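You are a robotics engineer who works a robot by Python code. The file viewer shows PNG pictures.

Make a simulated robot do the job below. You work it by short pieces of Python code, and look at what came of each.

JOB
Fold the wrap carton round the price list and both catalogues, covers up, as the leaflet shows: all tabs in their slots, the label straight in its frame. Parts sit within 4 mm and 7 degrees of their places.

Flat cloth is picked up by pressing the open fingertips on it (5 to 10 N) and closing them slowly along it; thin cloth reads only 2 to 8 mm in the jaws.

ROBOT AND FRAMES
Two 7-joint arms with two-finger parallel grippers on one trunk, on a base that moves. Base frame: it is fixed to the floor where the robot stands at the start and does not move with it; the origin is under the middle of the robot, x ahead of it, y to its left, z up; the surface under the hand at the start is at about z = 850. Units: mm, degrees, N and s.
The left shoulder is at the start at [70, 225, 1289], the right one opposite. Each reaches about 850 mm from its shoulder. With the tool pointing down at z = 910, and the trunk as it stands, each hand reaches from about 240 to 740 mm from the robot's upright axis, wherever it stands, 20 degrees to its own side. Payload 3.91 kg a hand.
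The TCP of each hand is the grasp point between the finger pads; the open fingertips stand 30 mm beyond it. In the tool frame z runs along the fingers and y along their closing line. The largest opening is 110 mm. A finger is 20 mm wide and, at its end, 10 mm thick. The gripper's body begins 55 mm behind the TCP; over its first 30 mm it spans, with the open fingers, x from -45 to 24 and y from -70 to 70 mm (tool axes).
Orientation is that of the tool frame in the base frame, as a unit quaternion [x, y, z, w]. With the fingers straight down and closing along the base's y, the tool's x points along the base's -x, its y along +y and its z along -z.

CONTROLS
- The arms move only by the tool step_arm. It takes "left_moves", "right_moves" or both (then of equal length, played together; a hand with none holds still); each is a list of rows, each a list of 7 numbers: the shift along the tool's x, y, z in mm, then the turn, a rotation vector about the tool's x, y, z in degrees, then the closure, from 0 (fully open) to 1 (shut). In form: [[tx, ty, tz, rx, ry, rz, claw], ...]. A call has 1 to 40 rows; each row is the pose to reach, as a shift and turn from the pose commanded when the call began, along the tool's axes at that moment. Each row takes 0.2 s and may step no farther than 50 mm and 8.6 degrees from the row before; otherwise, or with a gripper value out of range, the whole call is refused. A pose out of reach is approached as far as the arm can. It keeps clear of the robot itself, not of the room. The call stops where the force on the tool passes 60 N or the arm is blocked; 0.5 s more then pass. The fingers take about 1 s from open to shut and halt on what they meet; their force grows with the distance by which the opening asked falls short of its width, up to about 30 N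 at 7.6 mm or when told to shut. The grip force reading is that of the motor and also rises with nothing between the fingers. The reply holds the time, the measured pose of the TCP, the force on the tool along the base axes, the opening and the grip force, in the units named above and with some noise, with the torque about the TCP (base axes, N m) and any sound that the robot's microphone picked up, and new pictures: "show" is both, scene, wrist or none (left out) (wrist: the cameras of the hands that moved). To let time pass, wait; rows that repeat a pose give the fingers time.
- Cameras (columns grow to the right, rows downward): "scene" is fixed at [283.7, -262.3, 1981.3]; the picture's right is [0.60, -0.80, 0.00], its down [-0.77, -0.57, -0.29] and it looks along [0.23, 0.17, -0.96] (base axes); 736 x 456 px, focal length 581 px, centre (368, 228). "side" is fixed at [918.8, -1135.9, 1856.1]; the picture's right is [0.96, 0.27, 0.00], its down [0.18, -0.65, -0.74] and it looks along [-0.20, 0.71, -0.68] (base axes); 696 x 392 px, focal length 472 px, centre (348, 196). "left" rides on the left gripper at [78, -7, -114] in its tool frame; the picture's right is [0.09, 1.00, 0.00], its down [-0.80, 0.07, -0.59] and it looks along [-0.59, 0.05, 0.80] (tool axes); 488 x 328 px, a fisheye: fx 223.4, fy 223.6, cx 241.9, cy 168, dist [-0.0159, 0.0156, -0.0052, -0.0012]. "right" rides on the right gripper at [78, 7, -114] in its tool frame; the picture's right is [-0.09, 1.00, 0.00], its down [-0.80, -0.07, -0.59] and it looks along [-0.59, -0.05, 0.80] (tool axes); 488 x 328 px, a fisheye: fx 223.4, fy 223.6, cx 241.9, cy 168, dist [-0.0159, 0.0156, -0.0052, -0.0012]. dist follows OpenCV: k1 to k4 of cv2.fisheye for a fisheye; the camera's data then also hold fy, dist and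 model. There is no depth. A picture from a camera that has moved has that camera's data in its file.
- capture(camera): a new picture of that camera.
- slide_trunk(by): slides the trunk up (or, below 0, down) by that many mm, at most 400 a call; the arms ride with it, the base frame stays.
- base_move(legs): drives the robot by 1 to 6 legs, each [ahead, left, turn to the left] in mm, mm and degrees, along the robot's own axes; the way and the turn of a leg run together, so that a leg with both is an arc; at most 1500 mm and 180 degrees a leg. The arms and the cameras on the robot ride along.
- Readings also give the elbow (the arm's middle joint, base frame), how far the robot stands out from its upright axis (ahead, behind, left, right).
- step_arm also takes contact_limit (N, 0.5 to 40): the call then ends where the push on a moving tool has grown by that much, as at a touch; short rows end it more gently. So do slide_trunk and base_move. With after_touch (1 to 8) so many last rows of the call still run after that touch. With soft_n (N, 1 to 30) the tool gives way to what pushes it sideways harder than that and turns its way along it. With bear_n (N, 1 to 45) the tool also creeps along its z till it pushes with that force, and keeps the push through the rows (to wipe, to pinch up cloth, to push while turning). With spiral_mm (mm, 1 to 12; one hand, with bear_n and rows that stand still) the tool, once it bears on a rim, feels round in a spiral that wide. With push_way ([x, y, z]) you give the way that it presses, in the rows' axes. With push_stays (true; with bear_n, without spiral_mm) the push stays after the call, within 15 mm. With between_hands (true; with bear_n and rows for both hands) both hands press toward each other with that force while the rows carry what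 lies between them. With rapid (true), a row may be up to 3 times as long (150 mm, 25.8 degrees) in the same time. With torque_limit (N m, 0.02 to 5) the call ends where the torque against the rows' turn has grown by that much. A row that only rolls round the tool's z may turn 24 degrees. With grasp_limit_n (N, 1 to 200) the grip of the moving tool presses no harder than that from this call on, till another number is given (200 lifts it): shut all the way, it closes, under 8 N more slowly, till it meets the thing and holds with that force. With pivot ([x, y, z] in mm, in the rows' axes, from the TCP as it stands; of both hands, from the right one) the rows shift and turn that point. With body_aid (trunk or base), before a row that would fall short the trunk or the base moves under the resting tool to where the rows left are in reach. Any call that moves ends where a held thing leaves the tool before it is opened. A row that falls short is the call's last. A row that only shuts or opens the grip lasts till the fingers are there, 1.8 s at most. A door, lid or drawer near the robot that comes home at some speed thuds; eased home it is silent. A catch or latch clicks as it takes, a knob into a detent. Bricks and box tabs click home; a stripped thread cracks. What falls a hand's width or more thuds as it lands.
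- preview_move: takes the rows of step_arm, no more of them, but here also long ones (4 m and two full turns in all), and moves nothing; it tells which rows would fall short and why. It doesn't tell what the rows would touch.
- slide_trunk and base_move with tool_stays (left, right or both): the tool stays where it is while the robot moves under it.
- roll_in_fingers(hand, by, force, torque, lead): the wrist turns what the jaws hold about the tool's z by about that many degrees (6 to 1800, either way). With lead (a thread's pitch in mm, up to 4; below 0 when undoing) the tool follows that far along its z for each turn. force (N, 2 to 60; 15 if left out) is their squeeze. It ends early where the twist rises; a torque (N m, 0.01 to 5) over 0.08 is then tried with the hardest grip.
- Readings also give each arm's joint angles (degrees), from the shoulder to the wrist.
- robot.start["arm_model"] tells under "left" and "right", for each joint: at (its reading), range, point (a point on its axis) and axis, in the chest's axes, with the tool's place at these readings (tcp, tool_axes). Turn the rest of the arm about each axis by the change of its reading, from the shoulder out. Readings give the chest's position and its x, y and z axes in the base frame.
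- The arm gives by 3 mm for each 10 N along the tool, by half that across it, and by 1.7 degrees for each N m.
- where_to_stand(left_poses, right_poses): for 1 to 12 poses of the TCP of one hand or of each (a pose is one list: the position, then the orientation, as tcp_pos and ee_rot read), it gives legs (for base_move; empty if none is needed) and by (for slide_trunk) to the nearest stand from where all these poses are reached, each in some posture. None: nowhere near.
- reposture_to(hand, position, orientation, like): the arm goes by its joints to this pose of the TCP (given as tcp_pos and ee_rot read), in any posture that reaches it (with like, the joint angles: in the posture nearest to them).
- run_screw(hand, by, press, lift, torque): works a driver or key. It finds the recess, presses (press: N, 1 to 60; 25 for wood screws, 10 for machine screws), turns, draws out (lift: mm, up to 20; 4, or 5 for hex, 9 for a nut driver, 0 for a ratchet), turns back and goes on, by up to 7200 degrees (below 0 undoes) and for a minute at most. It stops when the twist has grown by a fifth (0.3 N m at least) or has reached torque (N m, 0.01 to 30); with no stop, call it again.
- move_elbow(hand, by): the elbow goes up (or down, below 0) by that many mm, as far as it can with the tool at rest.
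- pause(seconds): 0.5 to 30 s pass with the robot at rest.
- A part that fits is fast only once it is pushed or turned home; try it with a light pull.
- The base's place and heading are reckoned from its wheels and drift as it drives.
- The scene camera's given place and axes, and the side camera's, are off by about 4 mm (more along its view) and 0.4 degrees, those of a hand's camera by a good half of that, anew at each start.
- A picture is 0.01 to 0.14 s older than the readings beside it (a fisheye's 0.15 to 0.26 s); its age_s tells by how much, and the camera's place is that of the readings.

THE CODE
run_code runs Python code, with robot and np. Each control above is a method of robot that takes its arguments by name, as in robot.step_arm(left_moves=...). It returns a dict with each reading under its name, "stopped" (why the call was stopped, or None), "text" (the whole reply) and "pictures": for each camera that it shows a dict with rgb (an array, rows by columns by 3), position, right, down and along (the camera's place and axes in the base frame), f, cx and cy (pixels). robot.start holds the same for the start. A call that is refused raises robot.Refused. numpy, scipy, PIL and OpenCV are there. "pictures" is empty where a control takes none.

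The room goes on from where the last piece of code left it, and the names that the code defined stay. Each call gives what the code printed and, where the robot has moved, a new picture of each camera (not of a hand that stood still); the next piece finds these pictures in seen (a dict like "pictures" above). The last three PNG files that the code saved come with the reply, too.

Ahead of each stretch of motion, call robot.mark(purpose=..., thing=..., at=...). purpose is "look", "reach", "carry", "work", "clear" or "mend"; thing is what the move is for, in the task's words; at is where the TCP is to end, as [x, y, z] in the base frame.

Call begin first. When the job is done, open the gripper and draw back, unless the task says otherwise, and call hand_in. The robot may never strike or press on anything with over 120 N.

Request:
begin()

```text
The code runs in /workdir/runs/start0.
time_s: 0.0
left_tcp_pos: [465.1, 215.2, 1118.5]
left_ee_rot: [0.0, 1.0, 0.0, 0.0]
left_force: [0.9, -0.2, 0.5]
left_wrist_torque: [0.0, -0.02, 0.0]
left_finger_gap: 110.0
left_grasp_force: 0.1
left_joint angles: [-44.0, 140.3, 48.2, 109.7, -69.9, 28.5, 152.3]
left_elbow: [244.6, 404.9, 1448.8]
right_tcp_pos: [381.9, -225.6, 1113.7]
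right_ee_rot: [0.001, 1.0, 0.001, 0.0]
right_force: [-0.1, 0.1, 0.7]
right_wrist_torque: [-0.01, 0.0, 0.02]
right_finger_gap: 110.0
right_grasp_force: 0.0
right_joint angles: [-27.7, 135.4, 35.8, 129.6, -62.0, 28.4, 161.7]
right_elbow: [184.7, -427.1, 1476.8]
trunk travel left (down, up): [-784.0, 156.0]
robot x, y, heading: [2.9, 1.7, -0.1]
stands out: [515.0, 265.0, 484.0, 505.0]
chest position: [4.8, 0.1, 1288.9]
chest axes: [[1.0, 0.0, -0.0036], [0.0, 1.0, 0.0001], [0.0036, -0.0001, 1.0]]
at 0 s; pictures: scene, right, left, side
```

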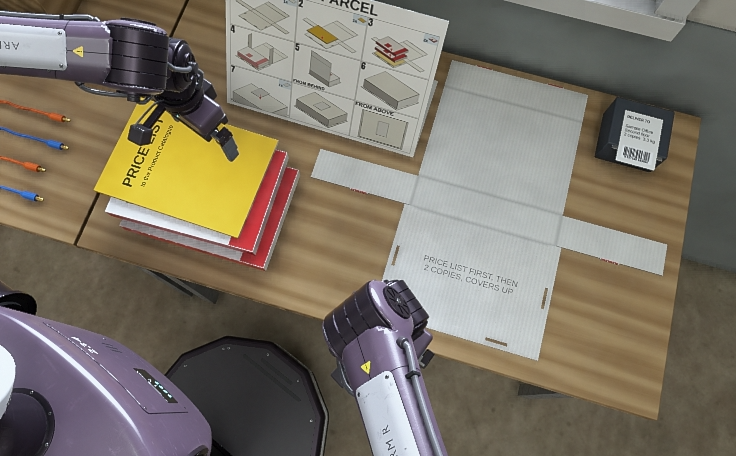

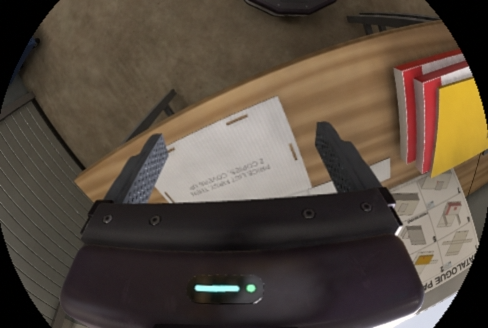

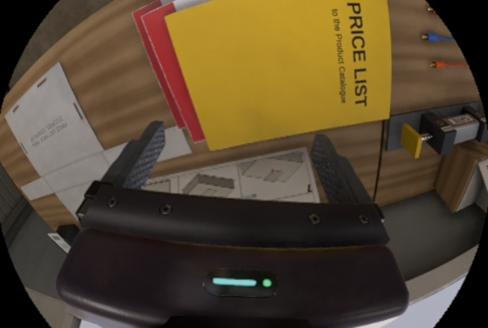

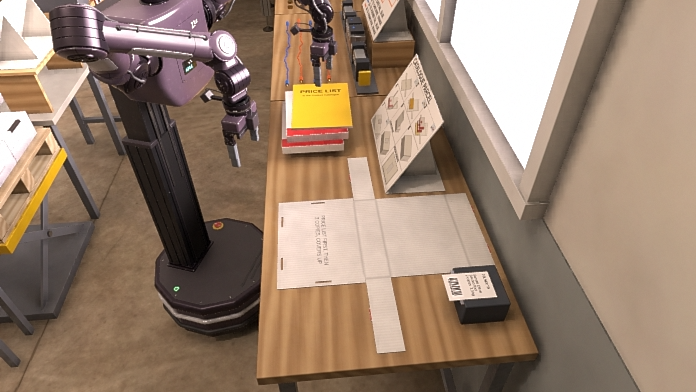

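```python
from PIL import Image
import cv2, os
print(robot.start.keys())
P=robot.start['pictures']
for k,v in P.items():
    print(k,{a:(b if a!='rgb' else b.shape) for a,b in v.items()})
def crop(pic,box,s,name):
    im=Image.fromarray(pic['rgb'] if isinstance(pic,dict) else pic).crop(box)
    im=im.resize((int(im.width*s),int(im.height*s)),Image.LANCZOS); im.save(name)
crop(P['scene'],(215,0,460,165),6,'a.png')
crop(P['side'],(250,40,550,392),4,'b.png')
print(robot.start['arm_model'])
```

```text
dict_keys(['stopped', 'text', 'time_s', 'left_tcp_pos', 'left_ee_rot', 'left_force', 'left_wrist_torque', 'left_finger_gap', 'left_grasp_force', 'left_joint angles', 'left_elbow', 'right_tcp_pos', 'right_ee_rot', 'right_force', 'right_wrist_torque', 'right_finger_gap', 'right_grasp_force', 'right_joint angles', 'right_elbow', 'trunk travel left (down, up)', 'robot x, y, heading', 'stands out', 'chest position', 'chest axes', 'pictures', 'arm_model'])
scene {'position': array([ 283.7, -262.3, 1981.3]), 'right': array([ 0.6006, -0.7995,  0.    ]), 'down': array([-0.7653, -0.5749, -0.2893]), 'along': array([ 0.2313,  0.1738, -0.9572]), 'f': 581.2, 'cx': 368.0, 'cy': 228.0, 'age_s': 0.089, 'rgb': (456, 736, 3)}
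right {'position': array([ 305. , -219.9, 1227.5]), 'right': array([8.790e-02, 9.961e-01, 3.000e-04]), 'down': array([ 0.8024, -0.071 ,  0.5925]), 'along': array([ 0.5902, -0.0518, -0.8055]), 'f': 223.4, 'cx': 241.9, 'cy': 168.0, 'fy': 223.6, 'dist': array([-0.0159,  0.0156, -0.0052, -0.0012]), 'model': 'fisheye', 'age_s': 0.211, 'rgb': (328, 488, 3)}
left {'position': array([ 386.9,  207.8, 1233.3]), 'right': array([-8.830e-02,  9.961e-01,  7.000e-04]), 'down': array([0.8017, 0.0707, 0.5936]), 'along': array([ 0.5913,  0.053 , -0.8048]), 'f': 223.4, 'cx': 241.9, 'cy': 168.0, 'fy': 223.6, 'dist': array([-0.0159,  0.0156, -0.0052, -0.0012]), 'model': 'fisheye', 'age_s': 0.205, 'rgb': (328, 488, 3)}
side {'position': array([  918.8, -1135.9,  1856.1]), 'right': array([0.964 , 0.2659, 0.    ]), 'down': array([ 0.1798, -0.6519, -0.7367]), 'along': array([-0.1959,  0.7102, -0.6762]), 'f': 472.1, 'cx': 348.0, 'cy': 196.0, 'age_s': 0.077, 'rgb': (392, 696, 3)}
{'left': {'at': [-43.99, 140.28, 48.15, 109.74, -69.88, 28.54, 152.31], 'range': [[-66.0, 170.0], [-23.0, 147.0], [-147.0, 147.0], [2.0, 144.0], [-84.0, 84.0], [-115.0, 115.0], [-172.0, 172.0]], 'point': [[65.3, 155.1, 0.4], [65.3, 225.1, 0.4], [113.2, 282.6, 50.4], [241.2, 405.4, 164.6], [423.1, 198.3, 89.2], [455.2, 215.0, 23.6], [455.6, 215.0, -31.4]], 'axis': [[0.0, -1.0, 0.0001], [0.722, -0.0001, -0.6919], [-0.5322, -0.6391, -0.5553], [0.2428, 0.5131, -0.8233], [-0.7748, -0.4081, -0.4828], [-0.4645, 0.8855, -0.003], [-0.0065, 0.0, 1.0]], 'slides': [False, False, False, False, False, False, False], 'tcp': [456.5, 215.0, -166.4], 'tool_axes': [[-1.0, 0.0002, -0.0065], [0.0002, 1.0, 0.0], [0.0065, 0.0, -1.0]]}, 'right': {'at': [-27.67, 135.37, 35.84, 129.59, -62.05, 28.4, 161.72], 'range': [[-66.0, 170.0], [-23.0, 147.0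], [-147.0, 147.0], [2.0, 144.0], [-84.0, 84.0], [-115.0, 115.0], [-172.0, 172.0]], 'point': [[65.3, -154.9, 0.4], [65.3, -224.9, 0.5], [94.9, -288.1, 57.3], [182.0, -427.3, 189.7], [338.7, -213.7, 82.7], [373.0, -224.9, 17.0], [373.3, -224.9, -38.0]], 'axis': [[0.0, -1.0, 0.0001], [-0.8873, 0.0, 0.4611], [0.3282, -0.7025, 0.6315], [-0.2569, 0.577, 0.7753], [0.8322, -0.2759, 0.481], [0.3137, 0.9495, 0.0019], [0.0064, -0.0001, -1.0]], 'slides': [False, False, False, False, False, False, False], 'tcp': [374.2, -224.9, -173.0], 'tool_axes': [[-1.0, 0.0, -0.0064], [0.0, 1.0, -0.0001], [0.0064, -0.0001, -1.0]]}}
at 0 s; pictures: a.png, b.png
```

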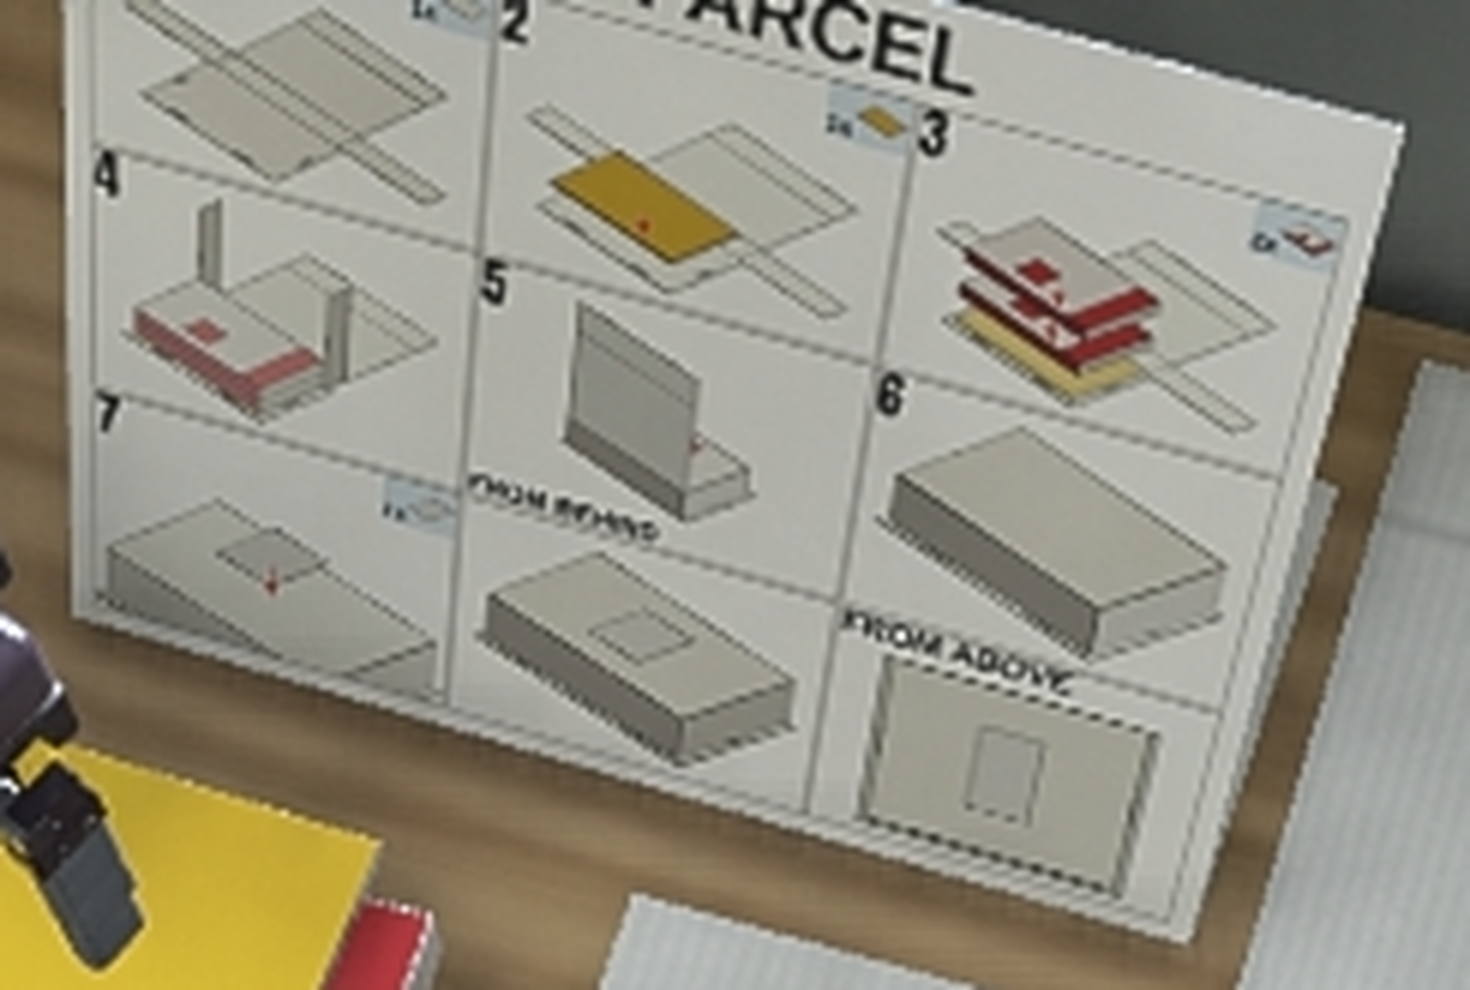

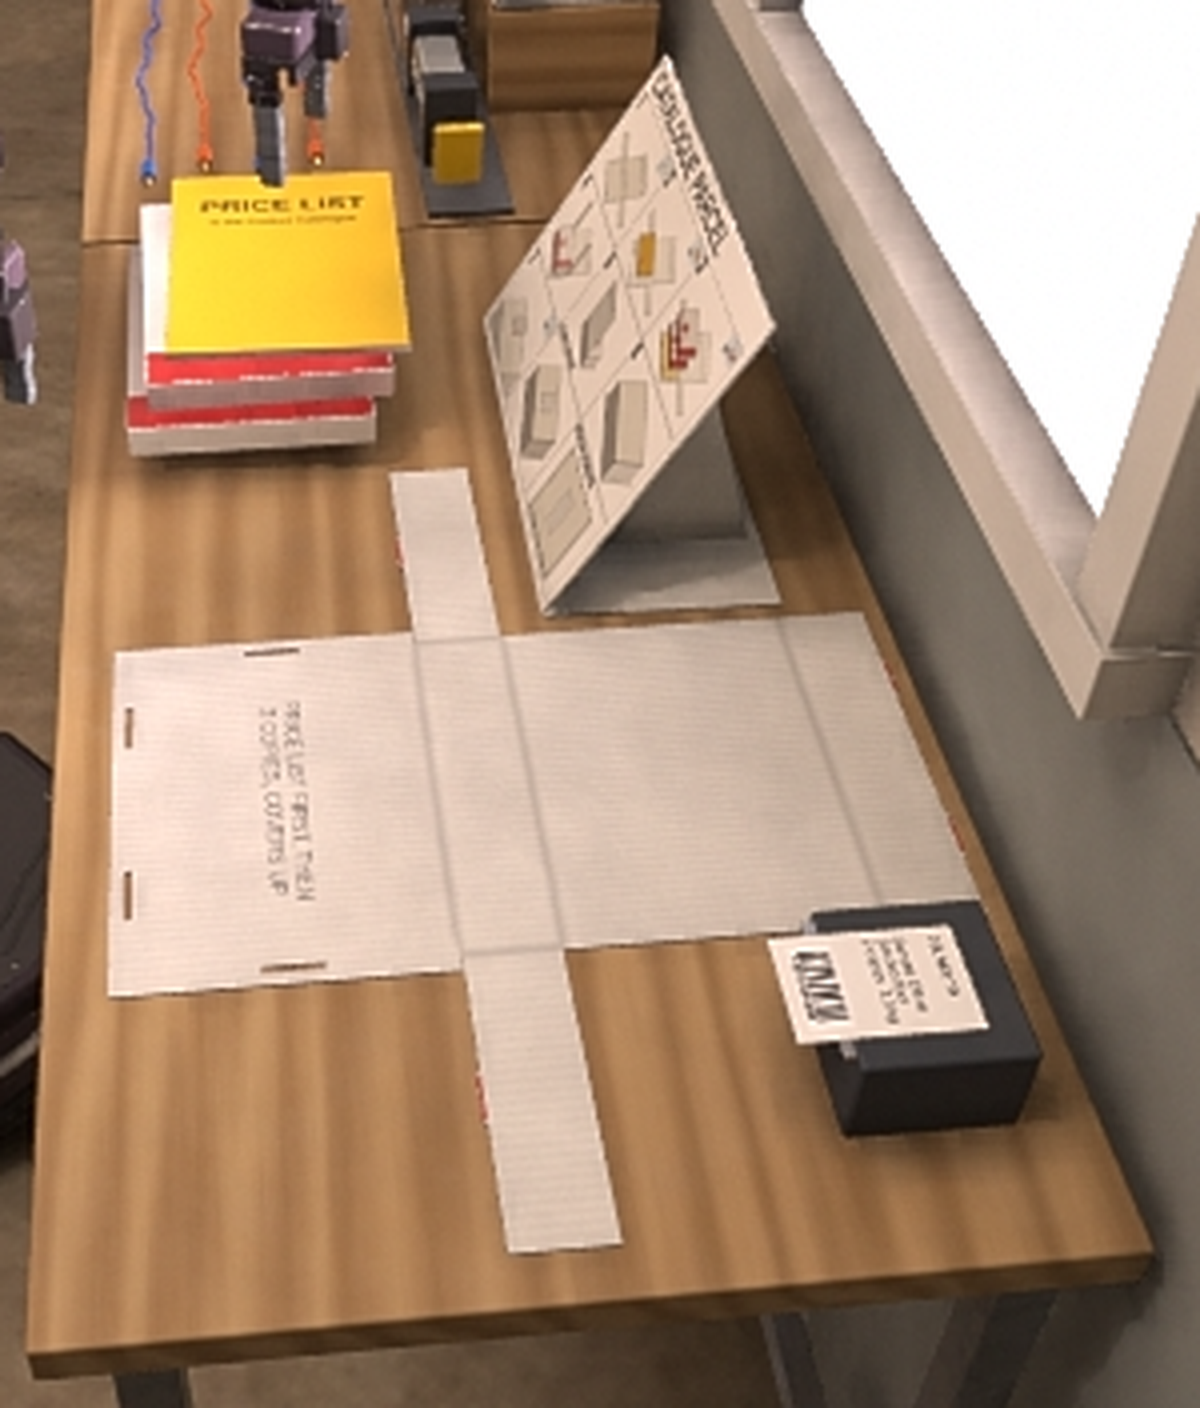

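```python
from scipy.spatial.transform import Rotation as Rot, Slerp
def avgcap(cam,n=8):
    acc=[];
    for i in range(n):
        r=robot.capture(camera=cam); p=r['pictures'][cam]; acc.append(p['rgb'].astype(float))
    p=dict(p); p['rgb']=np.clip(np.mean(acc,0)+.5,0,255).astype(np.uint8); return p
def proj(p,X):
    X=np.asarray(X,float); d=X-p['position']
    x=d@p['right']; y=d@p['down']; z=d@p['along']
    if p.get('model')=='fisheye':
        r=np.hypot(x,y); th=np.arctan2(r,z); k=p['dist']
        td=th*(1+k[0]*th**2+k[1]*th**4+k[2]*th**6+k[3]*th**8)
        s=td/np.maximum(r,1e-9)
        return np.stack([p['cx']+p['f']*x*s,p['cy']+p['fy']*y*s],-1)
    return np.stack([p['cx']+p['f']*x/z,p['cy']+p['f']*y/z],-1)
def ray(p,uv):
    u,v=uv
    if p.get('model')=='fisheye':
        a=(u-p['cx'])/p['f']; b=(v-p['cy'])/p['fy']; td=np.hypot(a,b); th=td; k=p['dist']
        for i in range(20): th=td/(1+k[0]*th**2+k[1]*th**4+k[2]*th**6+k[3]*th**8)
        s=np.sin(th)/max(td,1e-9); d=a*s*p['right']+b*s*p['down']+np.cos(th)*p['along']
    else:
        d=(u-p['cx'])/p['f']*p['right']+(v-p['cy'])/p['f']*p['down']+p['along']
    return d/np.linalg.norm(d)
def onz(p,uv,z):
    d=ray(p,uv); return p['position']+d*(z-p['position'][2])/d[2]
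def tri(*obs):
    A=np.zeros((3,3)); b=np.zeros(3)
    for p,uv in obs:
        d=ray(p,uv); M=np.eye(3)-np.outer(d,d); A+=M; b+=M@p['position']
    X=np.linalg.solve(A,b)
    return X,[float(np.linalg.norm(np.cross(X-p['position'],ray(p,uv)))) for p,uv in obs]
def ortho(p,z,xr,yr,s,name=None,grid=50):
    # picture up = +x, right = -y
    xs=np.arange(xr[1],xr[0],-1/s); ys=np.arange(yr[1],yr[0],-1/s)
    G=np.stack(np.broadcast_arrays(xs[:,None],ys[None,:],np.array(float(z))),-1)
    uv=proj(p,G).astype(np.float32)
    im=cv2.remap(p['rgb'],uv[...,0],uv[...,1],cv2.INTER_CUBIC)
    if grid:
        ov=im.copy()
        for x in range(int(np.ceil(xr[0]/grid)*grid),int(xr[1]),grid):
            r=int(round((xr[1]-x)*s)); cv2.line(ov,(0,r),(im.shape[1],r),(0,255,255),1); cv2.putText(im,str(x),(2,r-2),0,.45,(0,0,255),1);cv2.putText(ov,str(x),(2,r-2),0,.45,(0,0,255),1)
        for y in range(int(np.ceil(yr[0]/grid)*grid),int(yr[1]),grid):
            c=int(round((yr[1]-y)*s)); cv2.line(ov,(c,0),(c,im.shape[0]),(0,255,255),1); cv2.putText(im,str(y),(c+2,12),0,.45,(0,0,255),1);cv2.putText(ov,str(y),(c+2,12),0,.45,(0,0,255),1)
        im=cv2.addWeighted(im,.7,ov,.3,0)
    if name: Image.fromarray(im).save(name)
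    return im
S0=avgcap('scene',10); D0=avgcap('side',10); L0=avgcap('left',10); R0=avgcap('right',10)
ortho(S0,850,(300,1000),(-750,450),1.4,'a.png')
ortho(D0,850,(300,1000),(-750,450),1.4,'b.png')
crop(D0,(270,70,370,170),12,'c.png')
```

```text
at 0 s; pictures: a.png, b.png, c.png
```

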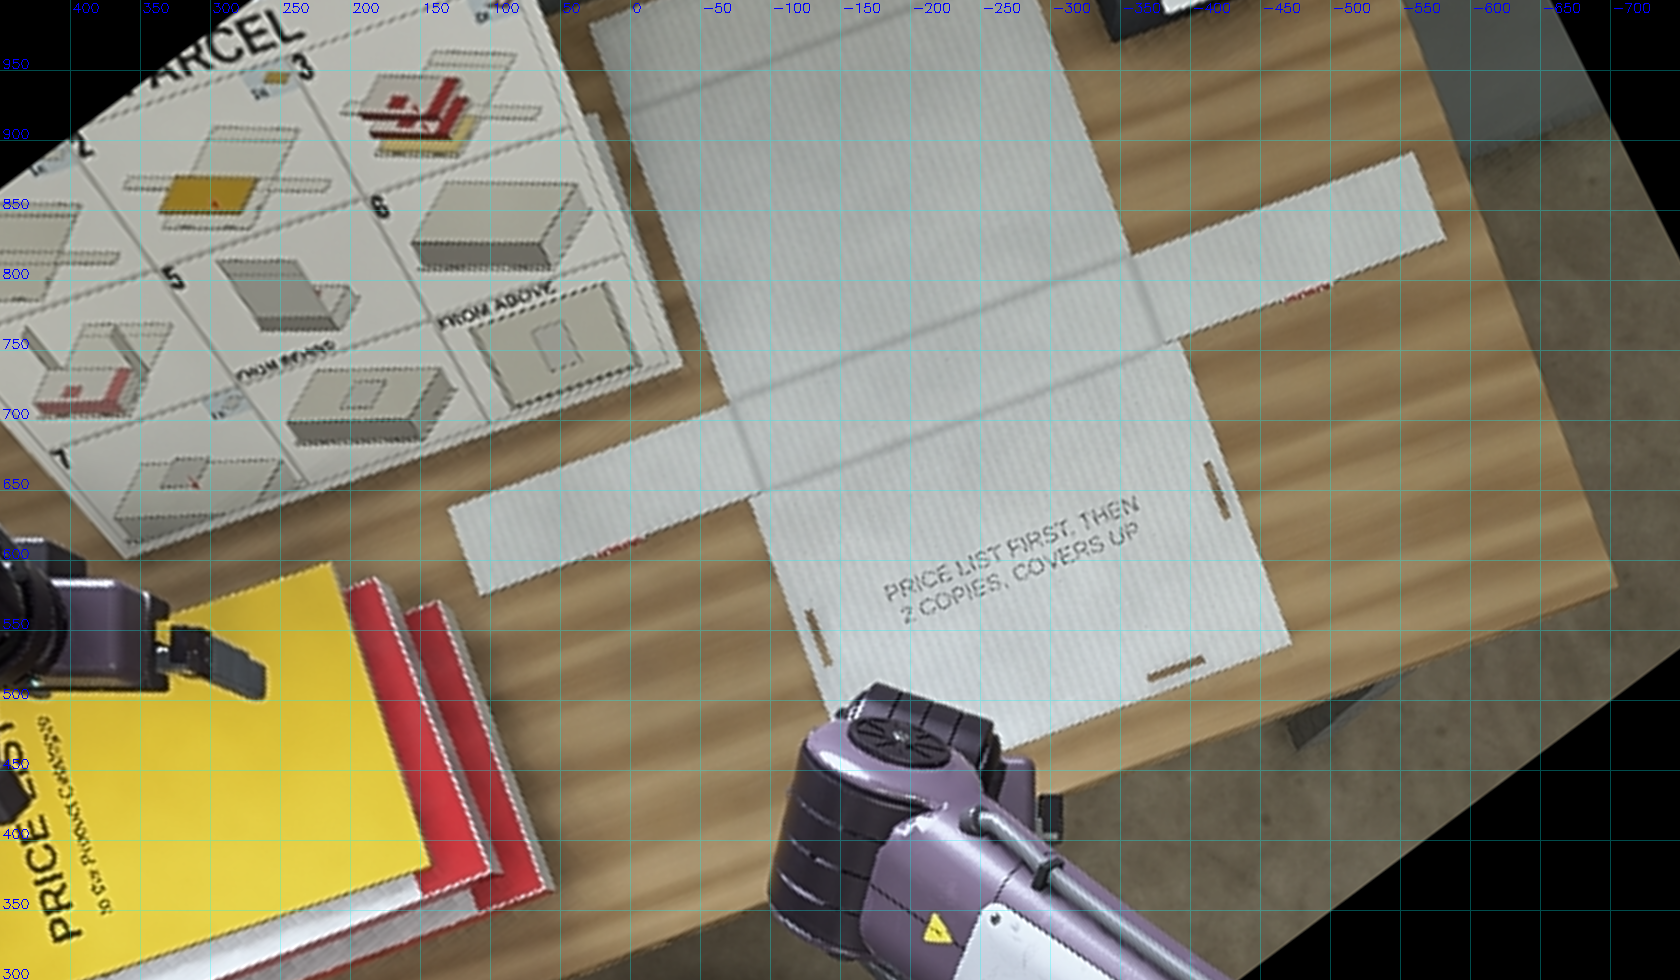

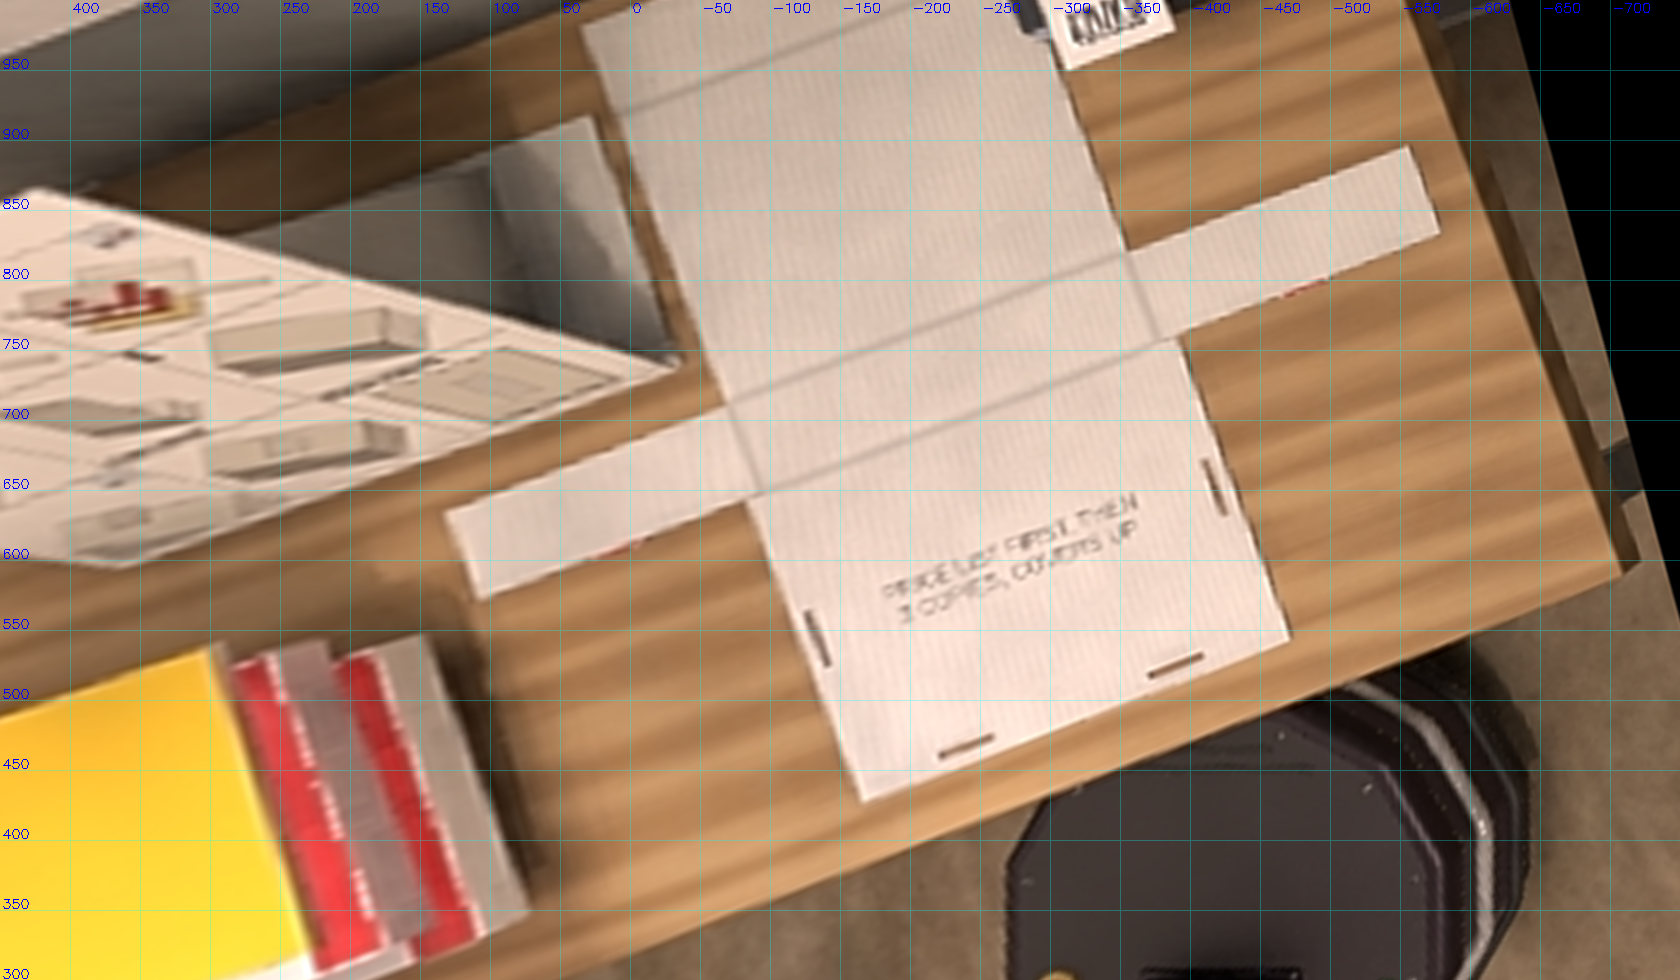

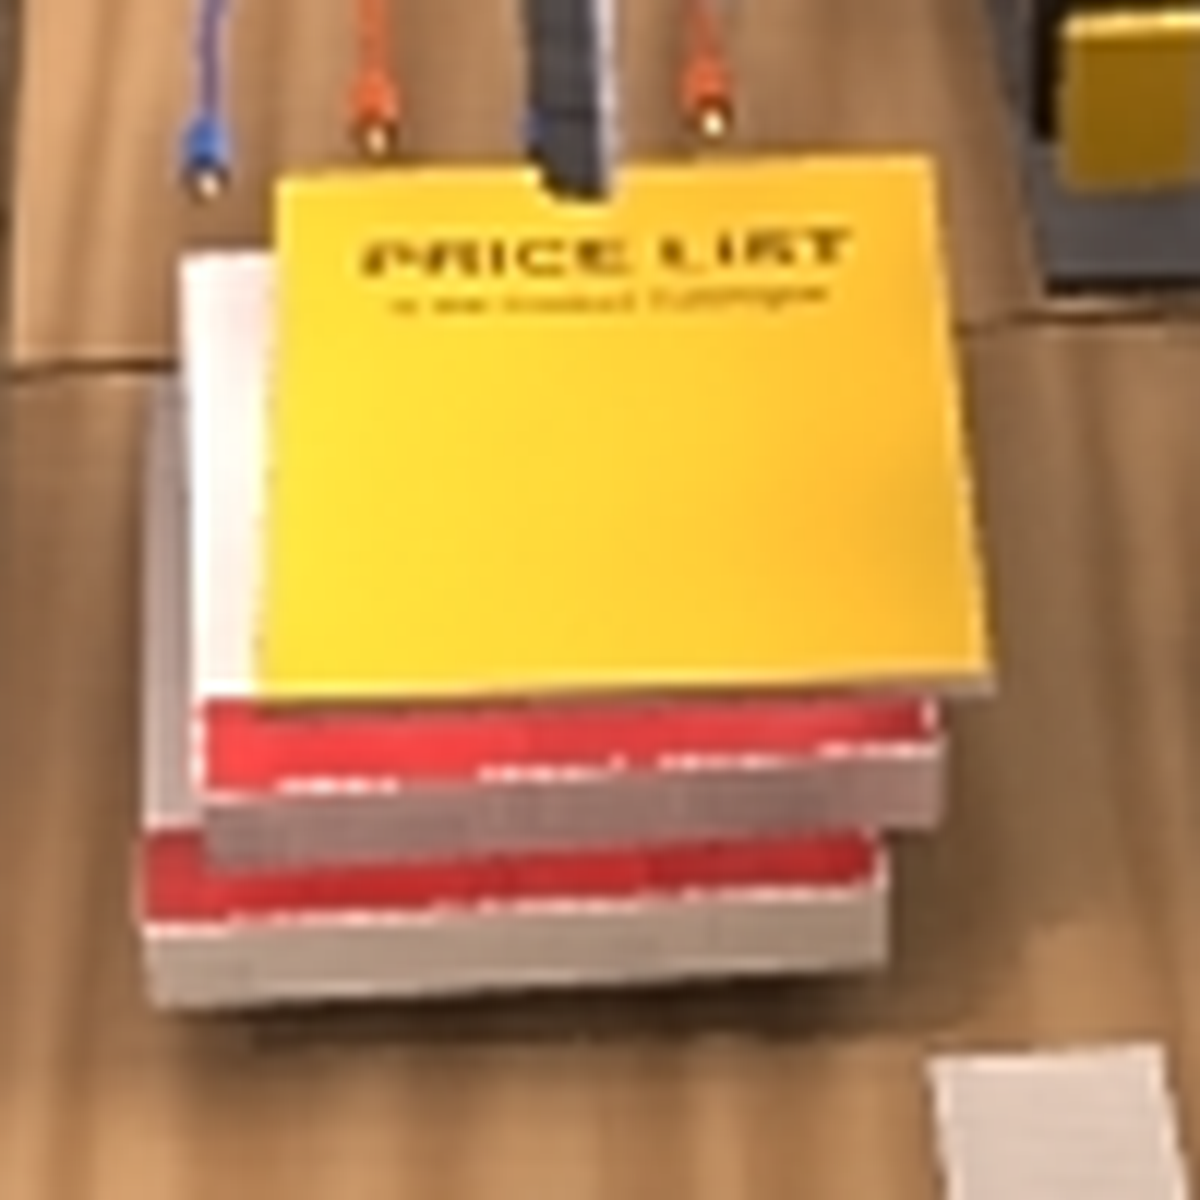

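```python
def zoom(pic,box,s,name,step=10,pts=None):
    a=pic['rgb'] if isinstance(pic,dict) else pic
    x0,y0,x1,y1=box
    W=int((x1-x0)*s);H=int((y1-y0)*s)
    # pixel coordinate convention: continuous coords with pixel i centre at i
    U,V=np.meshgrid((x0+np.arange(W)/s).astype(np.float32),(y0+np.arange(H)/s).astype(np.float32))
    im=cv2.remap(a,U,V,cv2.INTER_CUBIC)
    if step:
        for x in range(int(np.ceil(x0/step)*step),int(x1),step):
            c=int((x-x0)*s); cv2.line(im,(c,0),(c,8),(0,255,255),1); cv2.putText(im,str(x),(c+2,20),0,.42,(0,255,255),1)
            for y in range(int(np.ceil(y0/step)*step),int(y1),step):
                cv2.circle(im,(c,int((y-y0)*s)),1,(0,255,255),-1)
        for y in range(int(np.ceil(y0/step)*step),int(y1),step):
            r=int((y-y0)*s); cv2.line(im,(0,r),(8,r),(0,255,255),1); cv2.putText(im,str(y),(10,r+4),0,.42,(0,255,255),1)
    if pts is not None:
        for q in proj(pic,np.array(pts)):
            cv2.drawMarker(im,(int((q[0]-x0)*s),int((q[1]-y0)*s)),(0,255,0),cv2.MARKER_CROSS,12,1)
    Image.fromarray(im).save(name)
zoom(S0,(80,90,320,280),6,'a.png')
zoom(L0,(110,0,410,180),5,'b.png')
zoom(R0,(370,30,488,200),7,'c.png')
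```

```text
at 0 s; pictures: a.png, b.png, c.png
```

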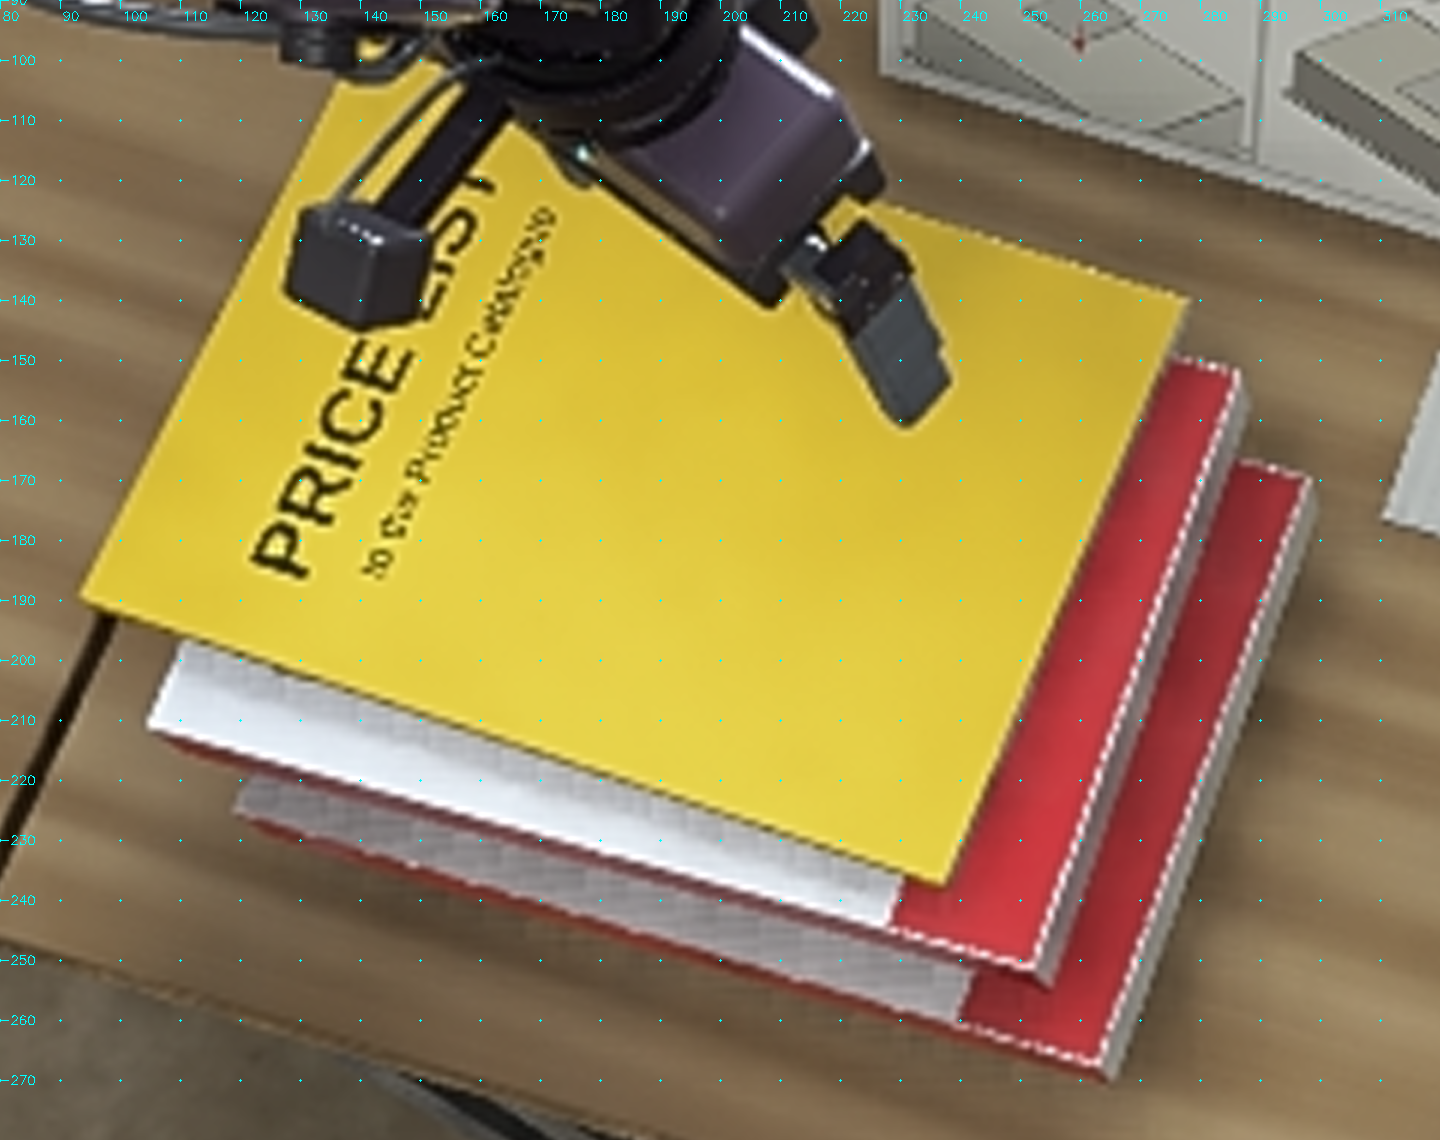

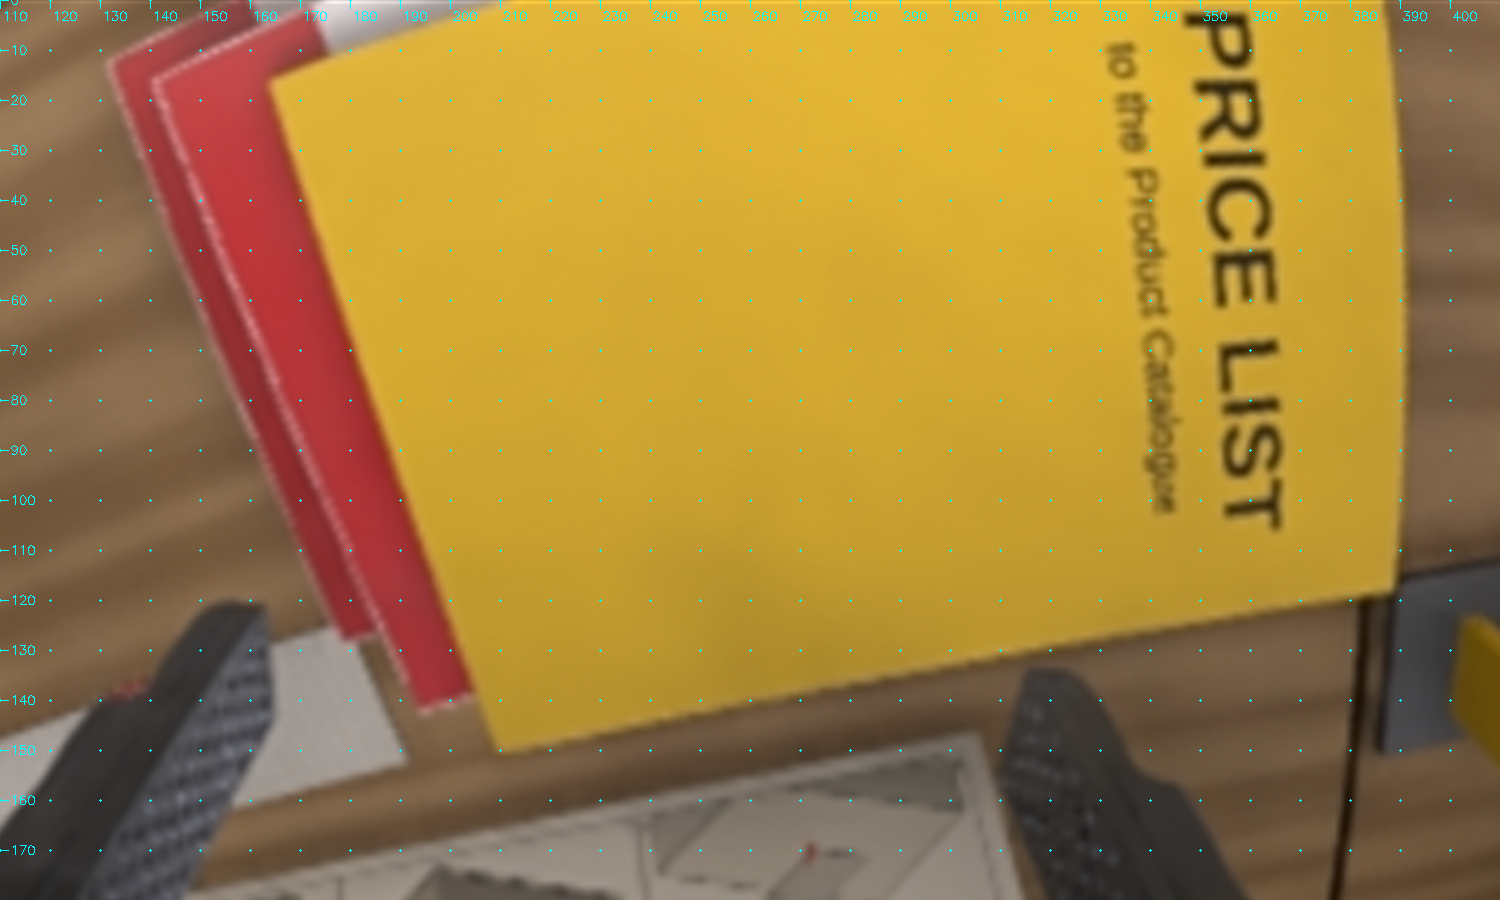

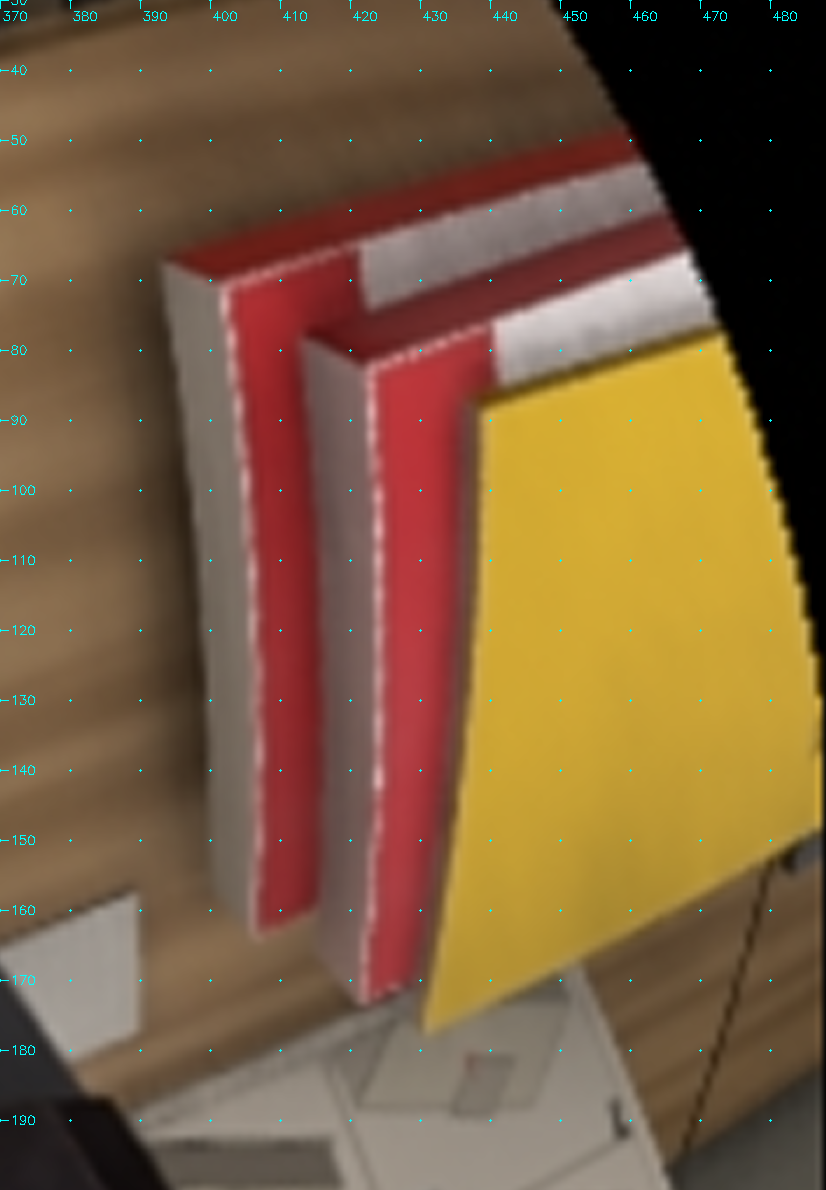

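```python
zoom(D0,(270,70,390,180),11,'a.png')
zoom(S0,(580,85,690,185),12,'b.png')
zoom(D0,(430,250,530,340),12,'c.png')
```

```text
at 0 s; pictures: a.png, b.png, c.png
```

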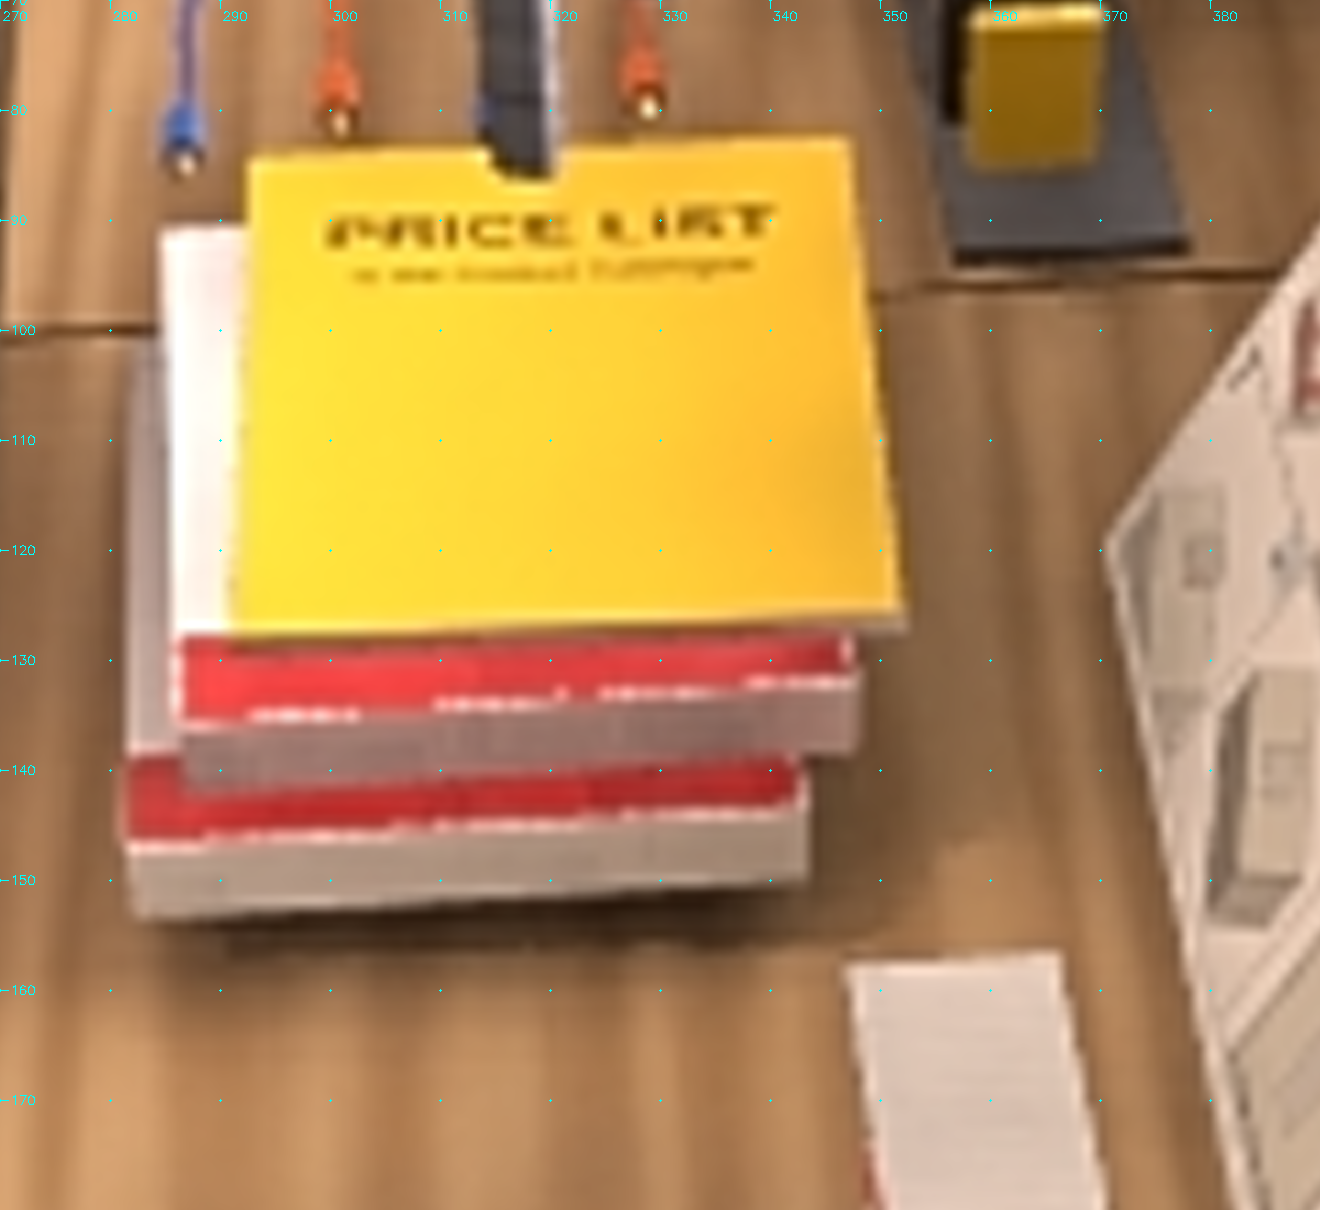

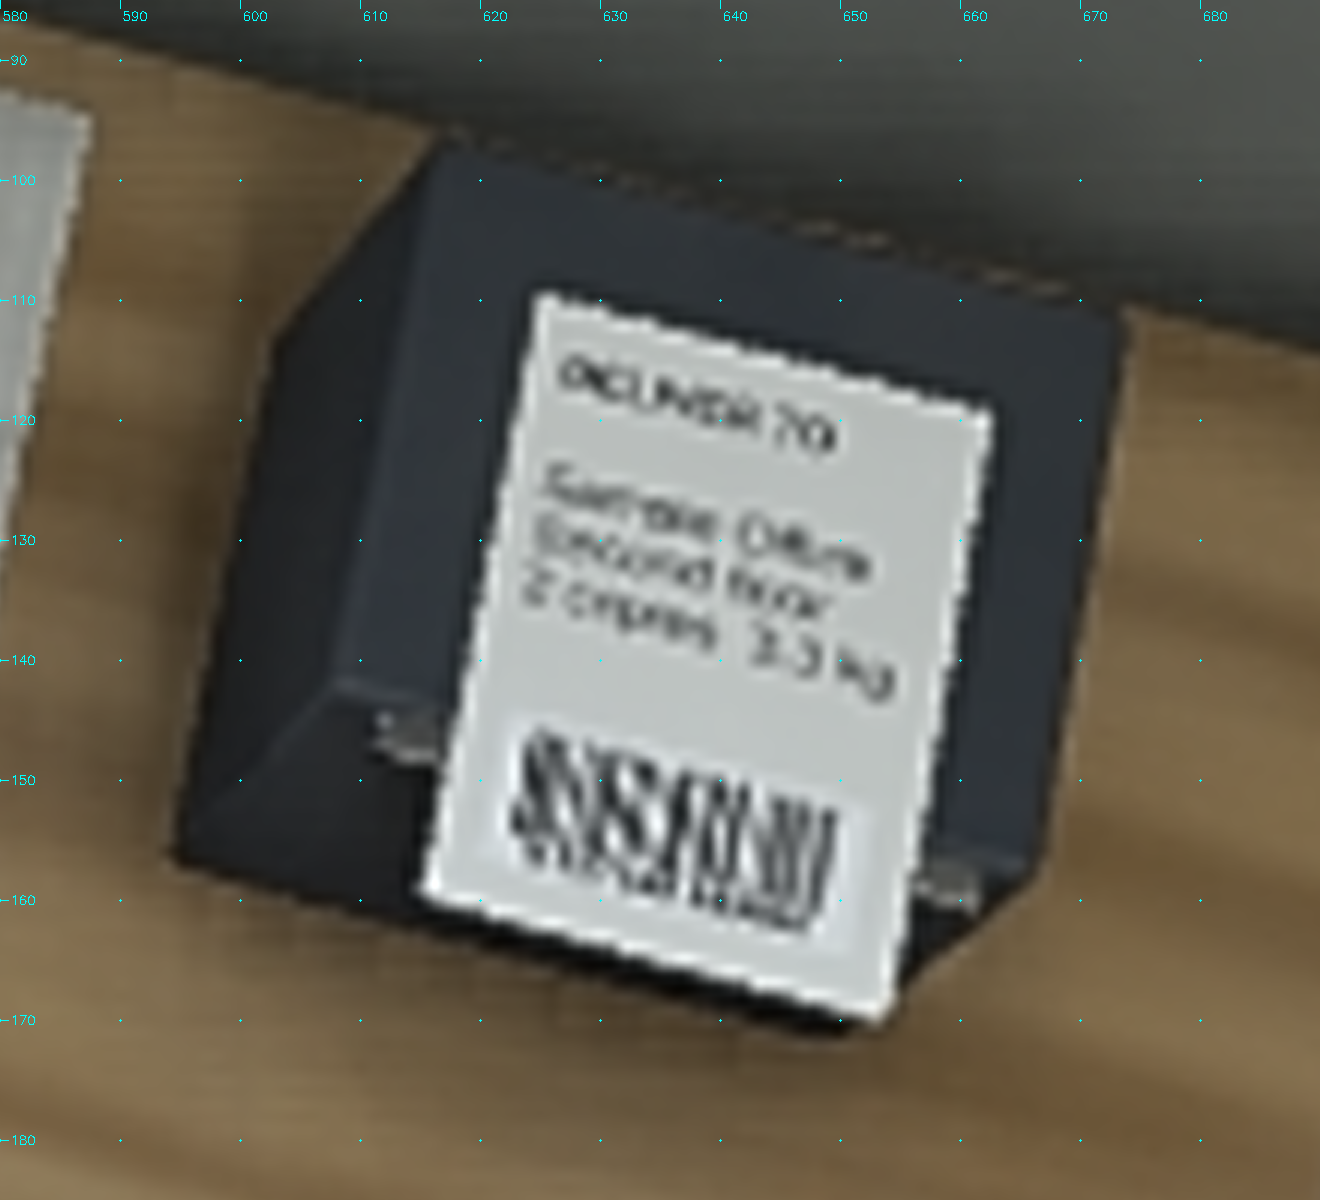

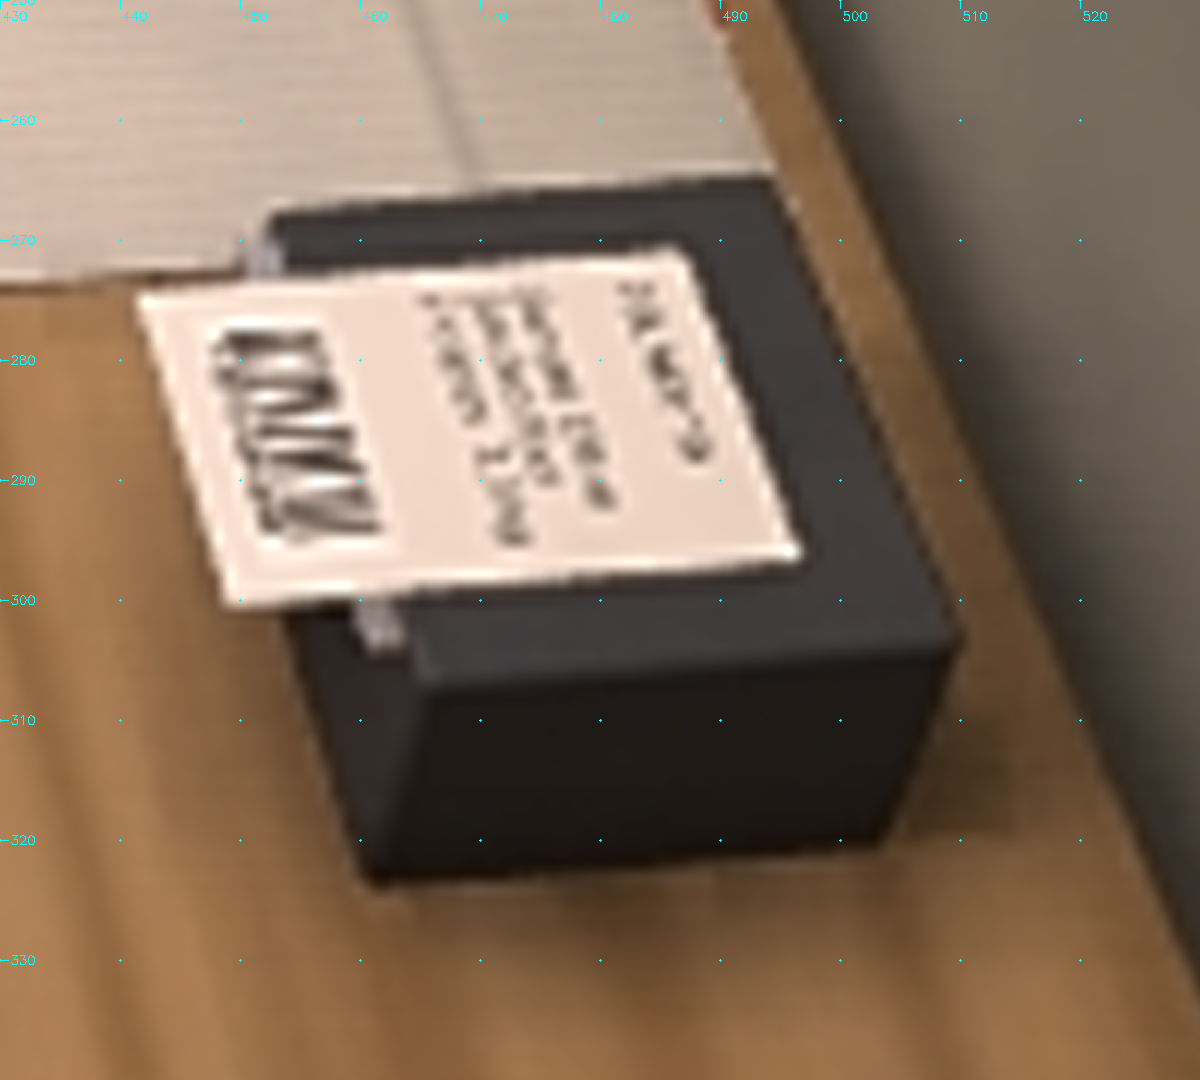

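```python
zoom(S0,(300,50,680,370),4,'a.png',step=20)
zoom(D0,(260,145,520,365),6,'b.png',step=10)
zoom(R0,(140,80,410,220),6,'c.png')
```

```text
at 0 s; pictures: a.png, b.png, c.png
```

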